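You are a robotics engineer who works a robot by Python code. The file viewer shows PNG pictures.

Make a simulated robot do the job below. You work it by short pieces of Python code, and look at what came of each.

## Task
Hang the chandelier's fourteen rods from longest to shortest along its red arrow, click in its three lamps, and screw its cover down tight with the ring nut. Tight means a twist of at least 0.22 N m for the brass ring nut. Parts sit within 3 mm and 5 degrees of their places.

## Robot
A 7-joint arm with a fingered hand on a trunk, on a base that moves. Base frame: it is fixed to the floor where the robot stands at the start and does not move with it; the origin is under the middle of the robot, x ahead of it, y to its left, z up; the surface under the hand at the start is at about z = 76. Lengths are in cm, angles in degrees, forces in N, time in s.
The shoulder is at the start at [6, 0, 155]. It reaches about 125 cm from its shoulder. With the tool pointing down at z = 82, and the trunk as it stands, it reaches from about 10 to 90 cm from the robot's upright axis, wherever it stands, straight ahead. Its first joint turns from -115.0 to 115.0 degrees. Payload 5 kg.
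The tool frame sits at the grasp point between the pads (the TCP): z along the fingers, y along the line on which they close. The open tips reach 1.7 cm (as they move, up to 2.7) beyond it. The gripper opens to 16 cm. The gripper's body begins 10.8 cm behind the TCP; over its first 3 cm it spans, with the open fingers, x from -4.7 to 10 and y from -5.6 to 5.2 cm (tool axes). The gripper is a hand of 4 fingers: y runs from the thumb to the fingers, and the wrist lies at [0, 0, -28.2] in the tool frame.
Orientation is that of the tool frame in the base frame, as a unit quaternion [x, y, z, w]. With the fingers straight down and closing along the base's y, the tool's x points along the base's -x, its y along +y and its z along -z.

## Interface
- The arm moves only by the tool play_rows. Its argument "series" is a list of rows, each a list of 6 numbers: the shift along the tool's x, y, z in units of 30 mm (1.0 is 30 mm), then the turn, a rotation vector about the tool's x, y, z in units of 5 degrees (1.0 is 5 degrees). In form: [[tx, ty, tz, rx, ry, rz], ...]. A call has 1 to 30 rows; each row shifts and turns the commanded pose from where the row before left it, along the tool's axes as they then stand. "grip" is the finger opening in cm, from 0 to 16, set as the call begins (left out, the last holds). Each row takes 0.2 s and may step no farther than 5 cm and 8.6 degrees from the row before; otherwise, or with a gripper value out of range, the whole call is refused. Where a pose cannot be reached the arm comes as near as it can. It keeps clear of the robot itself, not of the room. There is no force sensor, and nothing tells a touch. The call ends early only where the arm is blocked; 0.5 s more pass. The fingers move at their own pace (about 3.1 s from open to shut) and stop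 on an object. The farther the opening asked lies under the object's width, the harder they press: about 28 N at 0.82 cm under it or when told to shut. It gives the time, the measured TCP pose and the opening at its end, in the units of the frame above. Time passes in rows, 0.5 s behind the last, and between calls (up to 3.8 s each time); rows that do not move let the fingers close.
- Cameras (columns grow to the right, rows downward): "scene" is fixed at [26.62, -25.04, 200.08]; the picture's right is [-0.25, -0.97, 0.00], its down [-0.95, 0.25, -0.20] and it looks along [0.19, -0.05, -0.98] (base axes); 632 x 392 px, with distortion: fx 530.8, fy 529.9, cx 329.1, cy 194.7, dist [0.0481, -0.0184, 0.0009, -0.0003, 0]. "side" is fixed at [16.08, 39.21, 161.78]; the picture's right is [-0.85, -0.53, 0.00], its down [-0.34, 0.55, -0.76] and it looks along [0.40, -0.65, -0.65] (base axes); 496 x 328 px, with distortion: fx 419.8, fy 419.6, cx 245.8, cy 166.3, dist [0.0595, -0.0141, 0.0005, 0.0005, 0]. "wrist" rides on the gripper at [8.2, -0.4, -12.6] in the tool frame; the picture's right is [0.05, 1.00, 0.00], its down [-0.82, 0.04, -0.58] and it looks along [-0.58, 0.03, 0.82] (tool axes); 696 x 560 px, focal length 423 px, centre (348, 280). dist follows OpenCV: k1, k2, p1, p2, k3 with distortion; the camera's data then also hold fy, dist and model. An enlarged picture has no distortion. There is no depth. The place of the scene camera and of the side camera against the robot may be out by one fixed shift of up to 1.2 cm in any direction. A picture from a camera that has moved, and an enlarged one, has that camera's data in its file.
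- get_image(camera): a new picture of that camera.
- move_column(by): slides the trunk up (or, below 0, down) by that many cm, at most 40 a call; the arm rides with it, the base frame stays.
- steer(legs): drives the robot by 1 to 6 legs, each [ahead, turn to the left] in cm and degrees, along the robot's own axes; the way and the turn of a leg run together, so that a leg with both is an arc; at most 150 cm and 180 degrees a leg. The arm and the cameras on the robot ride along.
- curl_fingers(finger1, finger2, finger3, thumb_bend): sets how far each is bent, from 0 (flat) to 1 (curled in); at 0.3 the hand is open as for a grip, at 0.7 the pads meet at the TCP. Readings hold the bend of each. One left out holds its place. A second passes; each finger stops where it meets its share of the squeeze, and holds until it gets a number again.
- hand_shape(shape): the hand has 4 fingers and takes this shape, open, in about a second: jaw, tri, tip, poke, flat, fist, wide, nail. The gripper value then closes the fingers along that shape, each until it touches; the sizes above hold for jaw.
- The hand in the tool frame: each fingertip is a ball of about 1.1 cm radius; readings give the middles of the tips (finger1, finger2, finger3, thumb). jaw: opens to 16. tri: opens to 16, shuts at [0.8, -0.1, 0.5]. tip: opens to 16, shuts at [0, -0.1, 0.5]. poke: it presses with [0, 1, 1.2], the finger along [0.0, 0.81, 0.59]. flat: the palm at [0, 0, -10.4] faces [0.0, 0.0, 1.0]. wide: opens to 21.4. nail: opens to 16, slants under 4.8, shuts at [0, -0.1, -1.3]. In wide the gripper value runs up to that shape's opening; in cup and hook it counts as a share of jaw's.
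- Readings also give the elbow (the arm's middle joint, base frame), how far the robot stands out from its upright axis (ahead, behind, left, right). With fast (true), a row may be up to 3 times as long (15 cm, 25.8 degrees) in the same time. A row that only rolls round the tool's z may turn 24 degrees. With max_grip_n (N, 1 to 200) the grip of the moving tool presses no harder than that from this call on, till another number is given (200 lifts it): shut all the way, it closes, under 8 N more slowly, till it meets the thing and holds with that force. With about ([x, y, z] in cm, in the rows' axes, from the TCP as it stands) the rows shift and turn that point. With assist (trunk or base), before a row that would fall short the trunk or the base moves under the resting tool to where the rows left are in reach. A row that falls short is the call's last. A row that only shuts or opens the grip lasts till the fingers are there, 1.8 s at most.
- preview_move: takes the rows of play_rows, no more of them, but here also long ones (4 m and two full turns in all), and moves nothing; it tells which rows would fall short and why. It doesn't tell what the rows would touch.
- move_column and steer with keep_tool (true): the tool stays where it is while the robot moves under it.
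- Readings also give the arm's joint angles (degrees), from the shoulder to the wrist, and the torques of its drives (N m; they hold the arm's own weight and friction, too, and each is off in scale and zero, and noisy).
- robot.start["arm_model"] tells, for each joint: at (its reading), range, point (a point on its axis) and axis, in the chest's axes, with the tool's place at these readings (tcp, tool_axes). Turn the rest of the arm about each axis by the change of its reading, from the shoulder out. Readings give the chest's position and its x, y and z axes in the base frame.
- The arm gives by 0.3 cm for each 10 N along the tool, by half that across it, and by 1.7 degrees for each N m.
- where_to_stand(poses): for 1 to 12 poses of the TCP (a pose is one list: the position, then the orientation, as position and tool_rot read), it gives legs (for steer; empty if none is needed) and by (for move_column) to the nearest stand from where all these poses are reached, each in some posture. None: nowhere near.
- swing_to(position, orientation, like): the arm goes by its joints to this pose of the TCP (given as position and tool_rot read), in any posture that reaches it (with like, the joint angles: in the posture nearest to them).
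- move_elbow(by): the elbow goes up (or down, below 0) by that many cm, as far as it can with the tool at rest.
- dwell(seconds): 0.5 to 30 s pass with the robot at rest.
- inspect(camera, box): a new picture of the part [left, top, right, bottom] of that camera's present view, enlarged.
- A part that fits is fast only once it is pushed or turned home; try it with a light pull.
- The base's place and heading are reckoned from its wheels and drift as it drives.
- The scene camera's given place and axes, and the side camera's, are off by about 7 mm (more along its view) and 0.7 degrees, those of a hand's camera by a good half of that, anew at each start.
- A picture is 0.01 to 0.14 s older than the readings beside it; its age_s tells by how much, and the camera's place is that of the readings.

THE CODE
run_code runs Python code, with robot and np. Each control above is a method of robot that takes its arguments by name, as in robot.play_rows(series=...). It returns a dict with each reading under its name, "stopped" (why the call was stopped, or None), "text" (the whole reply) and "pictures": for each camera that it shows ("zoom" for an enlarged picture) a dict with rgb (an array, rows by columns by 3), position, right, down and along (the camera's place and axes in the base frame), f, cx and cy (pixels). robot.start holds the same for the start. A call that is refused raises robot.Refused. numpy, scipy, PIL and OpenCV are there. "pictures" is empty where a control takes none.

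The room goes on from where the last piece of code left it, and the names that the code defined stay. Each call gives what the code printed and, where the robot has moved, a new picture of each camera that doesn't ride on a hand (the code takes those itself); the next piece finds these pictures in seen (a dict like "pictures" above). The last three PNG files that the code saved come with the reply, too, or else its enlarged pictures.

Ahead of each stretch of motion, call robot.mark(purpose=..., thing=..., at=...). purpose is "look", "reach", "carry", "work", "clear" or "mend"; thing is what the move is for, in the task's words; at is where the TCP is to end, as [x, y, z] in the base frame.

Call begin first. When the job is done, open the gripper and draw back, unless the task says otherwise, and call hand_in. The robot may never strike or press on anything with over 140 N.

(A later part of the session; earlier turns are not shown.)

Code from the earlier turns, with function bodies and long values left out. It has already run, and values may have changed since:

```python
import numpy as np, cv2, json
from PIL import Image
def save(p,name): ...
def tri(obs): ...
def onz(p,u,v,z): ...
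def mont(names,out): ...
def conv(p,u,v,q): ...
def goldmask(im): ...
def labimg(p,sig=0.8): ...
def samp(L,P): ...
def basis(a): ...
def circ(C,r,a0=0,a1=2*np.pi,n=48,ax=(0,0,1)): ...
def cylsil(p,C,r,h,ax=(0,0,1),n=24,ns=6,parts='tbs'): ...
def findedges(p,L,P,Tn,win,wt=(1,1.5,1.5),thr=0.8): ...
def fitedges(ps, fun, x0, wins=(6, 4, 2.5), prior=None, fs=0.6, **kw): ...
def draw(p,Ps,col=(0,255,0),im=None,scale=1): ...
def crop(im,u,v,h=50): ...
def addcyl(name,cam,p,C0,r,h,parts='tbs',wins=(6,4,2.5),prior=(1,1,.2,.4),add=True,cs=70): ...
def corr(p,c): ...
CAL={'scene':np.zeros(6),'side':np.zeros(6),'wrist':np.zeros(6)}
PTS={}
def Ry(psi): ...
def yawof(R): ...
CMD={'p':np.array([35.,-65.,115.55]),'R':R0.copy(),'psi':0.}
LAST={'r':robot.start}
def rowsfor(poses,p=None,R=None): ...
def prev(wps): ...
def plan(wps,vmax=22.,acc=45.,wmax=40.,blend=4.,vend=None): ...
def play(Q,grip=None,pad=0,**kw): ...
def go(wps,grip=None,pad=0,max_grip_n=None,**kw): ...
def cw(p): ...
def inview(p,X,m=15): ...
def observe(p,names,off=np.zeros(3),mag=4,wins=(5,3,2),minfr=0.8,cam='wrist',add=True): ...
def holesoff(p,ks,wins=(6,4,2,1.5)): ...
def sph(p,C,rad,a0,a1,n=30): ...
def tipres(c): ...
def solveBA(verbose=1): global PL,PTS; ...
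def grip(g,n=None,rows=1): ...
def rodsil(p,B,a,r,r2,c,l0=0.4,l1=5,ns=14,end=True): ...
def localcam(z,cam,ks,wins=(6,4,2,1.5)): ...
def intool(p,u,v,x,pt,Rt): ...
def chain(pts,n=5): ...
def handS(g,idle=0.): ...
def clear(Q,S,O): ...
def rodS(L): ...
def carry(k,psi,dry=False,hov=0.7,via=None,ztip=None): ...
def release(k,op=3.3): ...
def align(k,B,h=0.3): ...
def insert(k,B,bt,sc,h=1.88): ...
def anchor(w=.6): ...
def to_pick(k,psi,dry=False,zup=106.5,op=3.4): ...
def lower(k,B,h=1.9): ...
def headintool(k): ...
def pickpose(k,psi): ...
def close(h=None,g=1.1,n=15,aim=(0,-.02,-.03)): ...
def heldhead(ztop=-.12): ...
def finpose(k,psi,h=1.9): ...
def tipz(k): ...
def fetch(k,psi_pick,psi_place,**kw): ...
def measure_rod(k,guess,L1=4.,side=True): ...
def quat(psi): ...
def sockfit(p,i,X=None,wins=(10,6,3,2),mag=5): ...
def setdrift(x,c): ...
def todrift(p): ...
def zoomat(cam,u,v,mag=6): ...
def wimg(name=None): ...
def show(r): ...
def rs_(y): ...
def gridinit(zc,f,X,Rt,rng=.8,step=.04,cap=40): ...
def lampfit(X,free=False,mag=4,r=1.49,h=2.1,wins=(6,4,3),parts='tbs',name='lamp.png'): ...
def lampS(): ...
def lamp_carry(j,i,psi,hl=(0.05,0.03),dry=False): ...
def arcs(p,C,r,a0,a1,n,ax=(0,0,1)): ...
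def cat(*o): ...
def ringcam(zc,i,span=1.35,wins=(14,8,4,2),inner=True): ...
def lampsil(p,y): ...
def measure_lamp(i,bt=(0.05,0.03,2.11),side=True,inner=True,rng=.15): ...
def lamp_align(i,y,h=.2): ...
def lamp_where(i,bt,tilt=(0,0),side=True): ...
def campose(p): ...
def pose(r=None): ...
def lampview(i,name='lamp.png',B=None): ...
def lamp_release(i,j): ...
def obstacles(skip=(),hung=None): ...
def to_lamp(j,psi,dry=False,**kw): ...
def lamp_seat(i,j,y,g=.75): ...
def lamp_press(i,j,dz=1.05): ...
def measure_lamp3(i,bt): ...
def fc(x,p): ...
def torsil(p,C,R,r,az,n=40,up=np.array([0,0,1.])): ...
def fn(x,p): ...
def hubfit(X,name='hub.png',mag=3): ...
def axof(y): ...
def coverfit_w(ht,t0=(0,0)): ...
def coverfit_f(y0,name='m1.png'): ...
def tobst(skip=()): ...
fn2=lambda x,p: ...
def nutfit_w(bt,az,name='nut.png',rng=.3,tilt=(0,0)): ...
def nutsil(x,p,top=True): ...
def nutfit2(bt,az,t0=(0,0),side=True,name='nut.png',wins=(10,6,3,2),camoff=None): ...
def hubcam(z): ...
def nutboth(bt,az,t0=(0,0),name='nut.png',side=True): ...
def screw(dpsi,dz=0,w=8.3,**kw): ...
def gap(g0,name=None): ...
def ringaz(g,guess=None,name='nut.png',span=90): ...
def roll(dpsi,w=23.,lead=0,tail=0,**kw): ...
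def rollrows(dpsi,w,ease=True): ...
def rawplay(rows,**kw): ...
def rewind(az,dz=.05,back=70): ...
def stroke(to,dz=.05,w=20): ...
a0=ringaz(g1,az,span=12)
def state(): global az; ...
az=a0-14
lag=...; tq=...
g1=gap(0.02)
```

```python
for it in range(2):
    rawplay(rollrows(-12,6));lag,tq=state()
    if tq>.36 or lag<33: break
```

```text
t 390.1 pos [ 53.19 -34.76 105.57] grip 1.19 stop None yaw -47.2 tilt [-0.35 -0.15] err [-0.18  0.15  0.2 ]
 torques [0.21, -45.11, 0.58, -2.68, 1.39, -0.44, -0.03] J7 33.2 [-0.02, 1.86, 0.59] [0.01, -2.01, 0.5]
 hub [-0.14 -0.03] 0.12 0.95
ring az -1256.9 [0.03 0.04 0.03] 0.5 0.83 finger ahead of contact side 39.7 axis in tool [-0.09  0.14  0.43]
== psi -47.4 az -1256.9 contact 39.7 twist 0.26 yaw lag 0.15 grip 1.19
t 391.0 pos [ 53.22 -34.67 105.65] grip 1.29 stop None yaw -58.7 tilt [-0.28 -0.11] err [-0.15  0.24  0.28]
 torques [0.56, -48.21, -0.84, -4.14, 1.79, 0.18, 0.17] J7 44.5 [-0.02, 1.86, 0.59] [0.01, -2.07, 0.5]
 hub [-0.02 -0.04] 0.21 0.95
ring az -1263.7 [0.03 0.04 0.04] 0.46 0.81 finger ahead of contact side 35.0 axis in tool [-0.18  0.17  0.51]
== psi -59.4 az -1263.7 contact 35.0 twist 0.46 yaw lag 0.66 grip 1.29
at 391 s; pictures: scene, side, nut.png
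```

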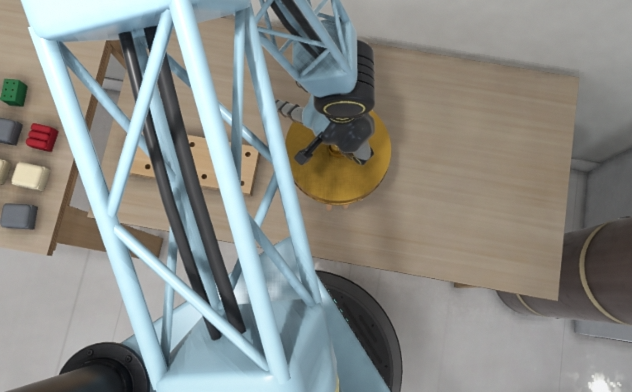

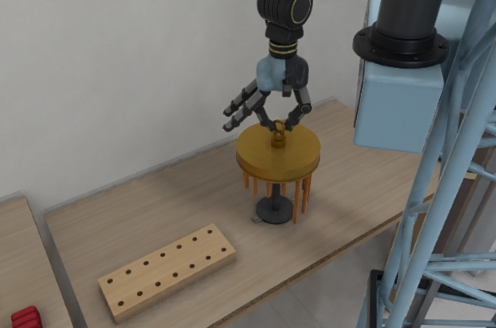

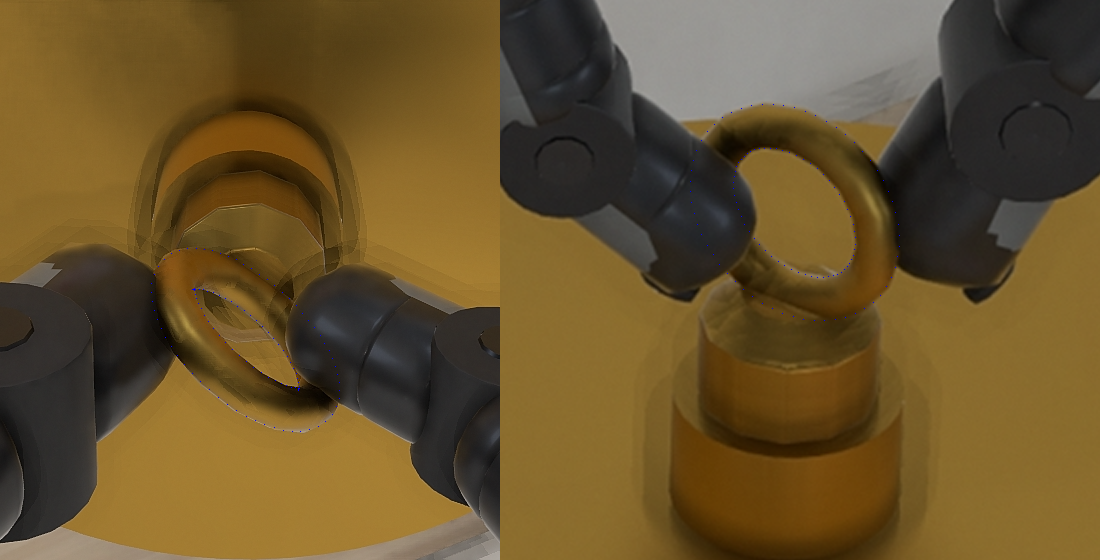

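```python
robot.mark(purpose='clear',thing='ring nut',at=[float(PL[0]),float(PL[1]),118.])
r=grip(5.0);print(r['joint torques'])
az=ringaz(.02,az,span=20);g1=gap(.02)
```

```text
t 392.2 pos [ 53.31 -34.71 105.67] grip 5.16 stop None yaw -59.5 tilt [-0.19 -0.21] err [-0.06  0.2   0.3 ]
[[2.99, 12.2, -1.18], [0.01, 3.59, 0.54], [-3.01, 12.51, -1.51], [0.02, -3.76, 0.42]]
[-0.07, -44.52, -0.16, -0.16, 0.94, -0.06, -0.35]
 hub [-0.1 -0. ] 0.2 0.93
ring az -1263.1 [0.02 0.04 0.07] 0.49 0.82 finger ahead of contact side 33.6 axis in tool [-0.03  0.07  0.54]
gap (side) 0.042 0.47 1.0
at 392 s; pictures: scene, side, nut.png
```

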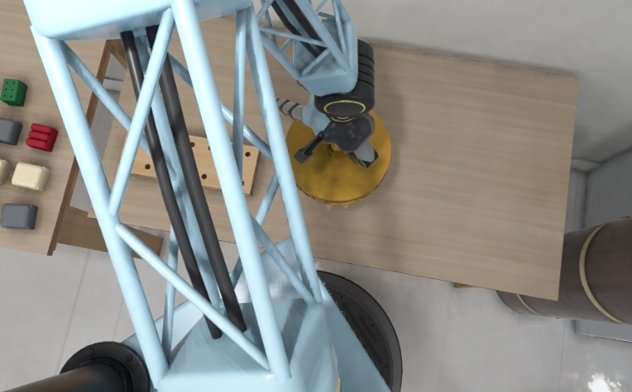

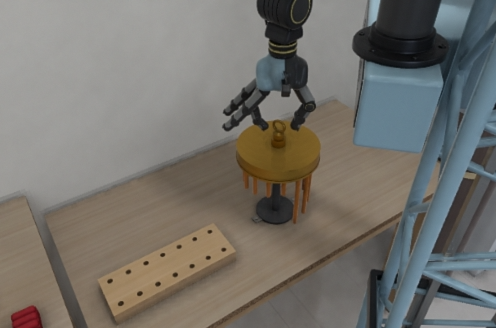

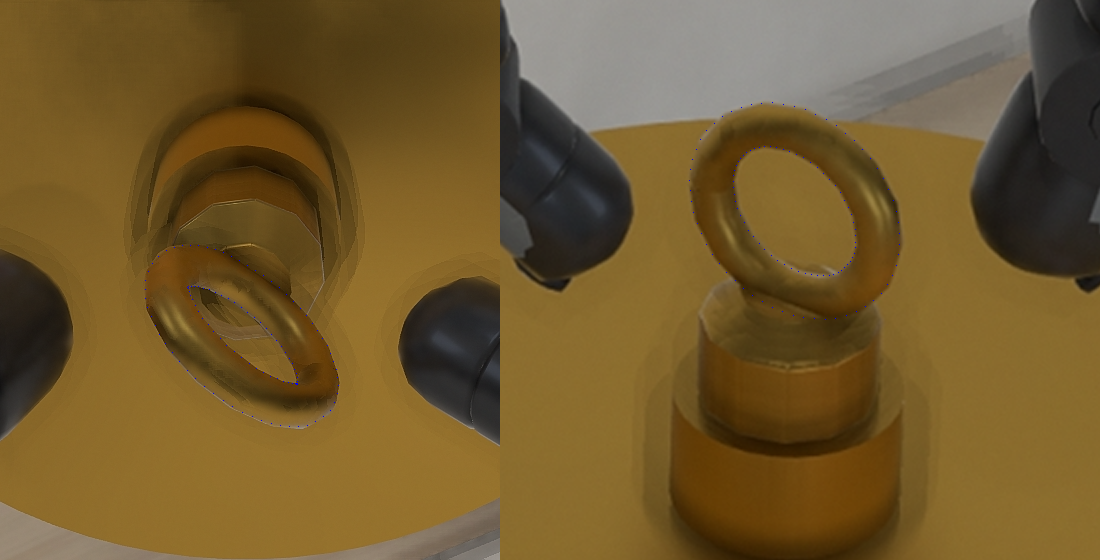

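```python
p0=CMD['p'].copy();ps=CMD['psi']
wps=[(p0+[0,0,9],ps,14),(p0+[-3,-16,17],ps)]
pr=prev([(w[0],w[1]) for w in wps]);print(pr['text'][:60]);assert not pr.get('would fall short')
robot.mark(purpose='clear',thing='ring nut',at=[float(a) for a in wps[-1][0]])
r=go(wps,grip=12,blend=4)
y2=coverfit_f(np.r_[PL[:2],PL[2]+4.95,0,0]);g1=gap(.02)
save(zoomat('side',278,170,2.6),'m2.png')
# hung rod ends that the side camera can see, against their planned lengths
zs=corr(zoomat('side',278,195,4.2),CAL['side']);im=None
for k in range(14):
    im=draw(zs,arcs(zs,PTS[f'hole{k}']-[0,0,18-.9*k],.48,-1.4,1.4,12)[0],(0,0,255),im,2)
Image.fromarray(im).save('m3.png')
```

```text
every row is in reach
fingertips at the last pose, as now be
t 394.5 pos [ 50.25 -50.77 122.67] grip 11.86 stop None yaw -59.5 tilt [-0.07 -0.22] err [-0.12  0.14  0.3 ]
fixed cams: hub top [ 53.5  -34.74 101.84] tilt [-0.04  0.03] 0.03 0.99 hole foot - post [ 0.01 -0.05 -3.54]
gap (side) 0.036 0.5 0.98
at 395 s; pictures: scene, side, m1.png, m2.png, m3.png
```

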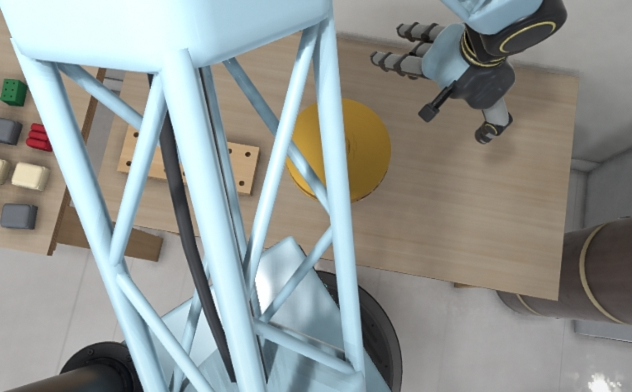

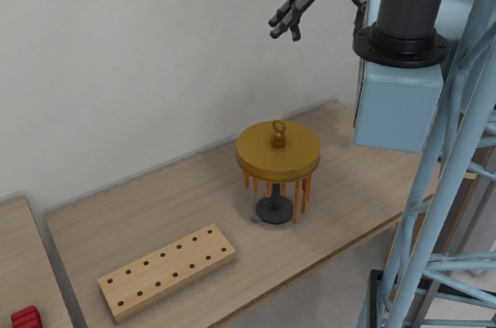

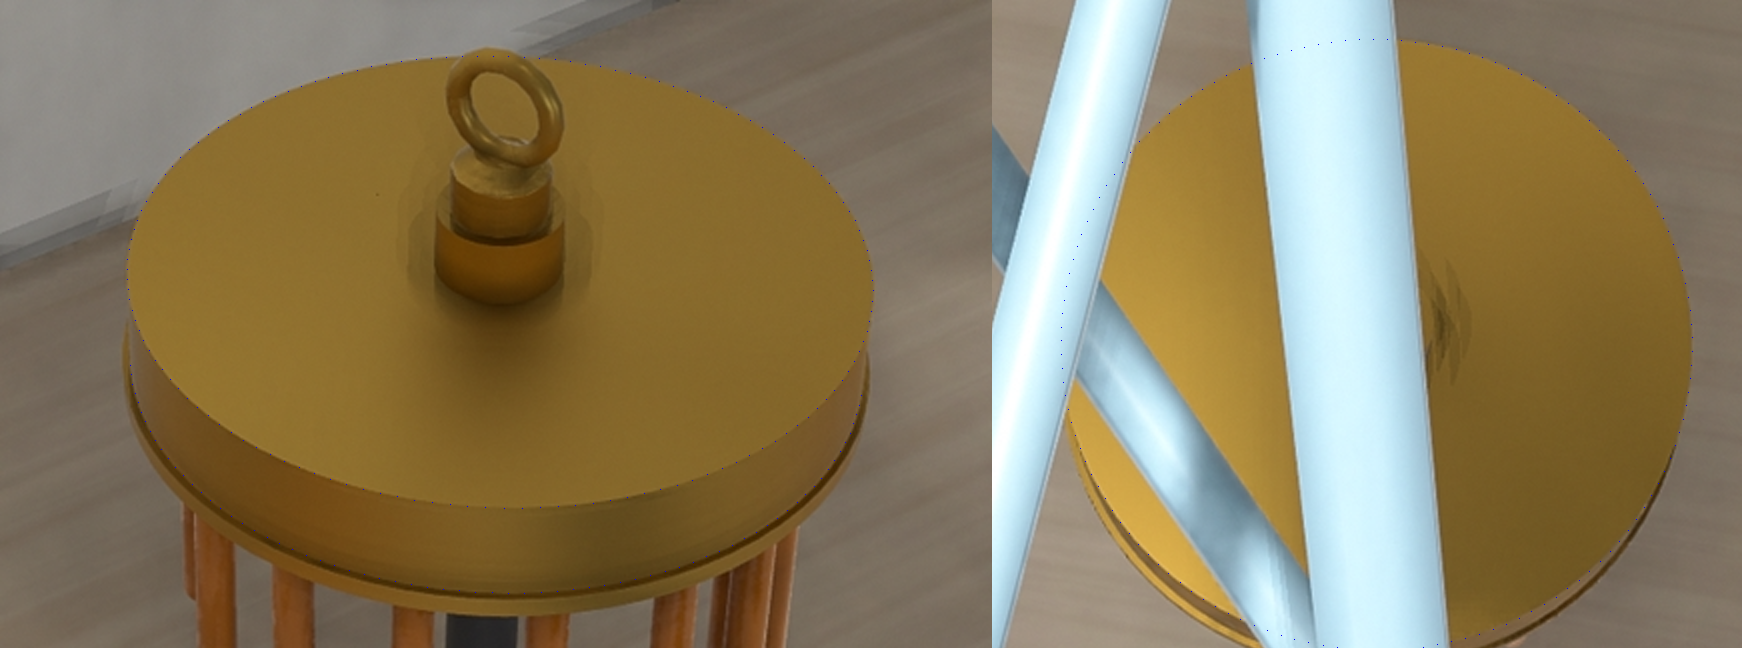

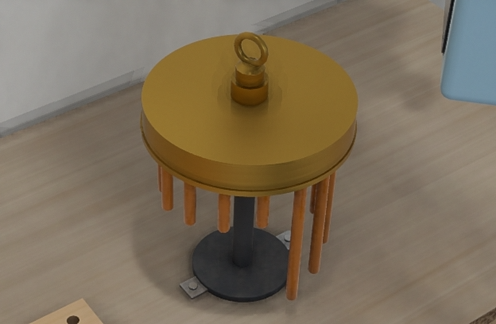

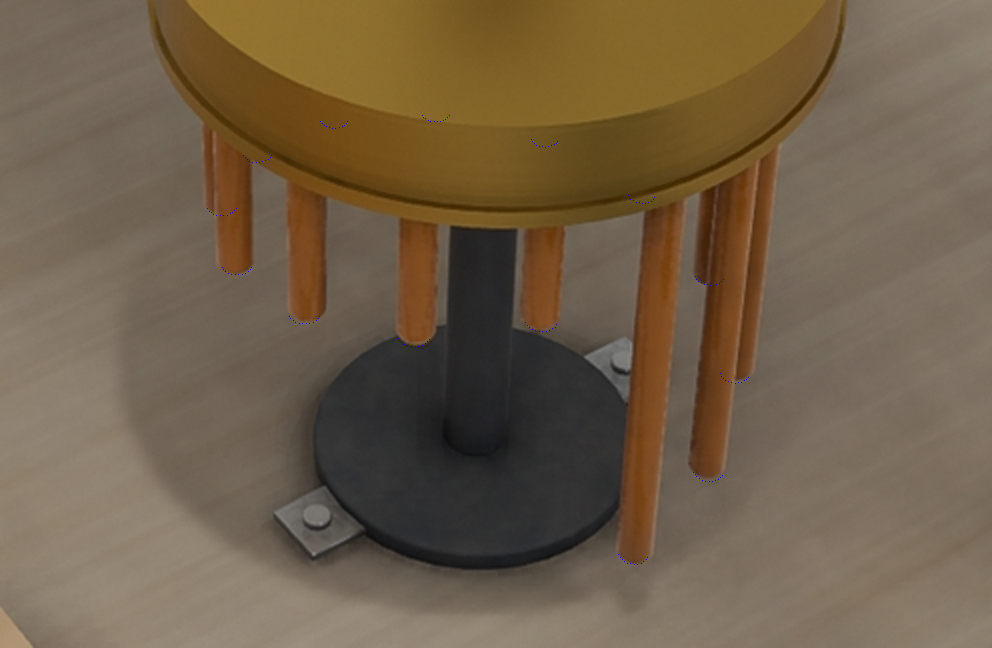

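Request:
hand_in()

```text
Handed in.
```

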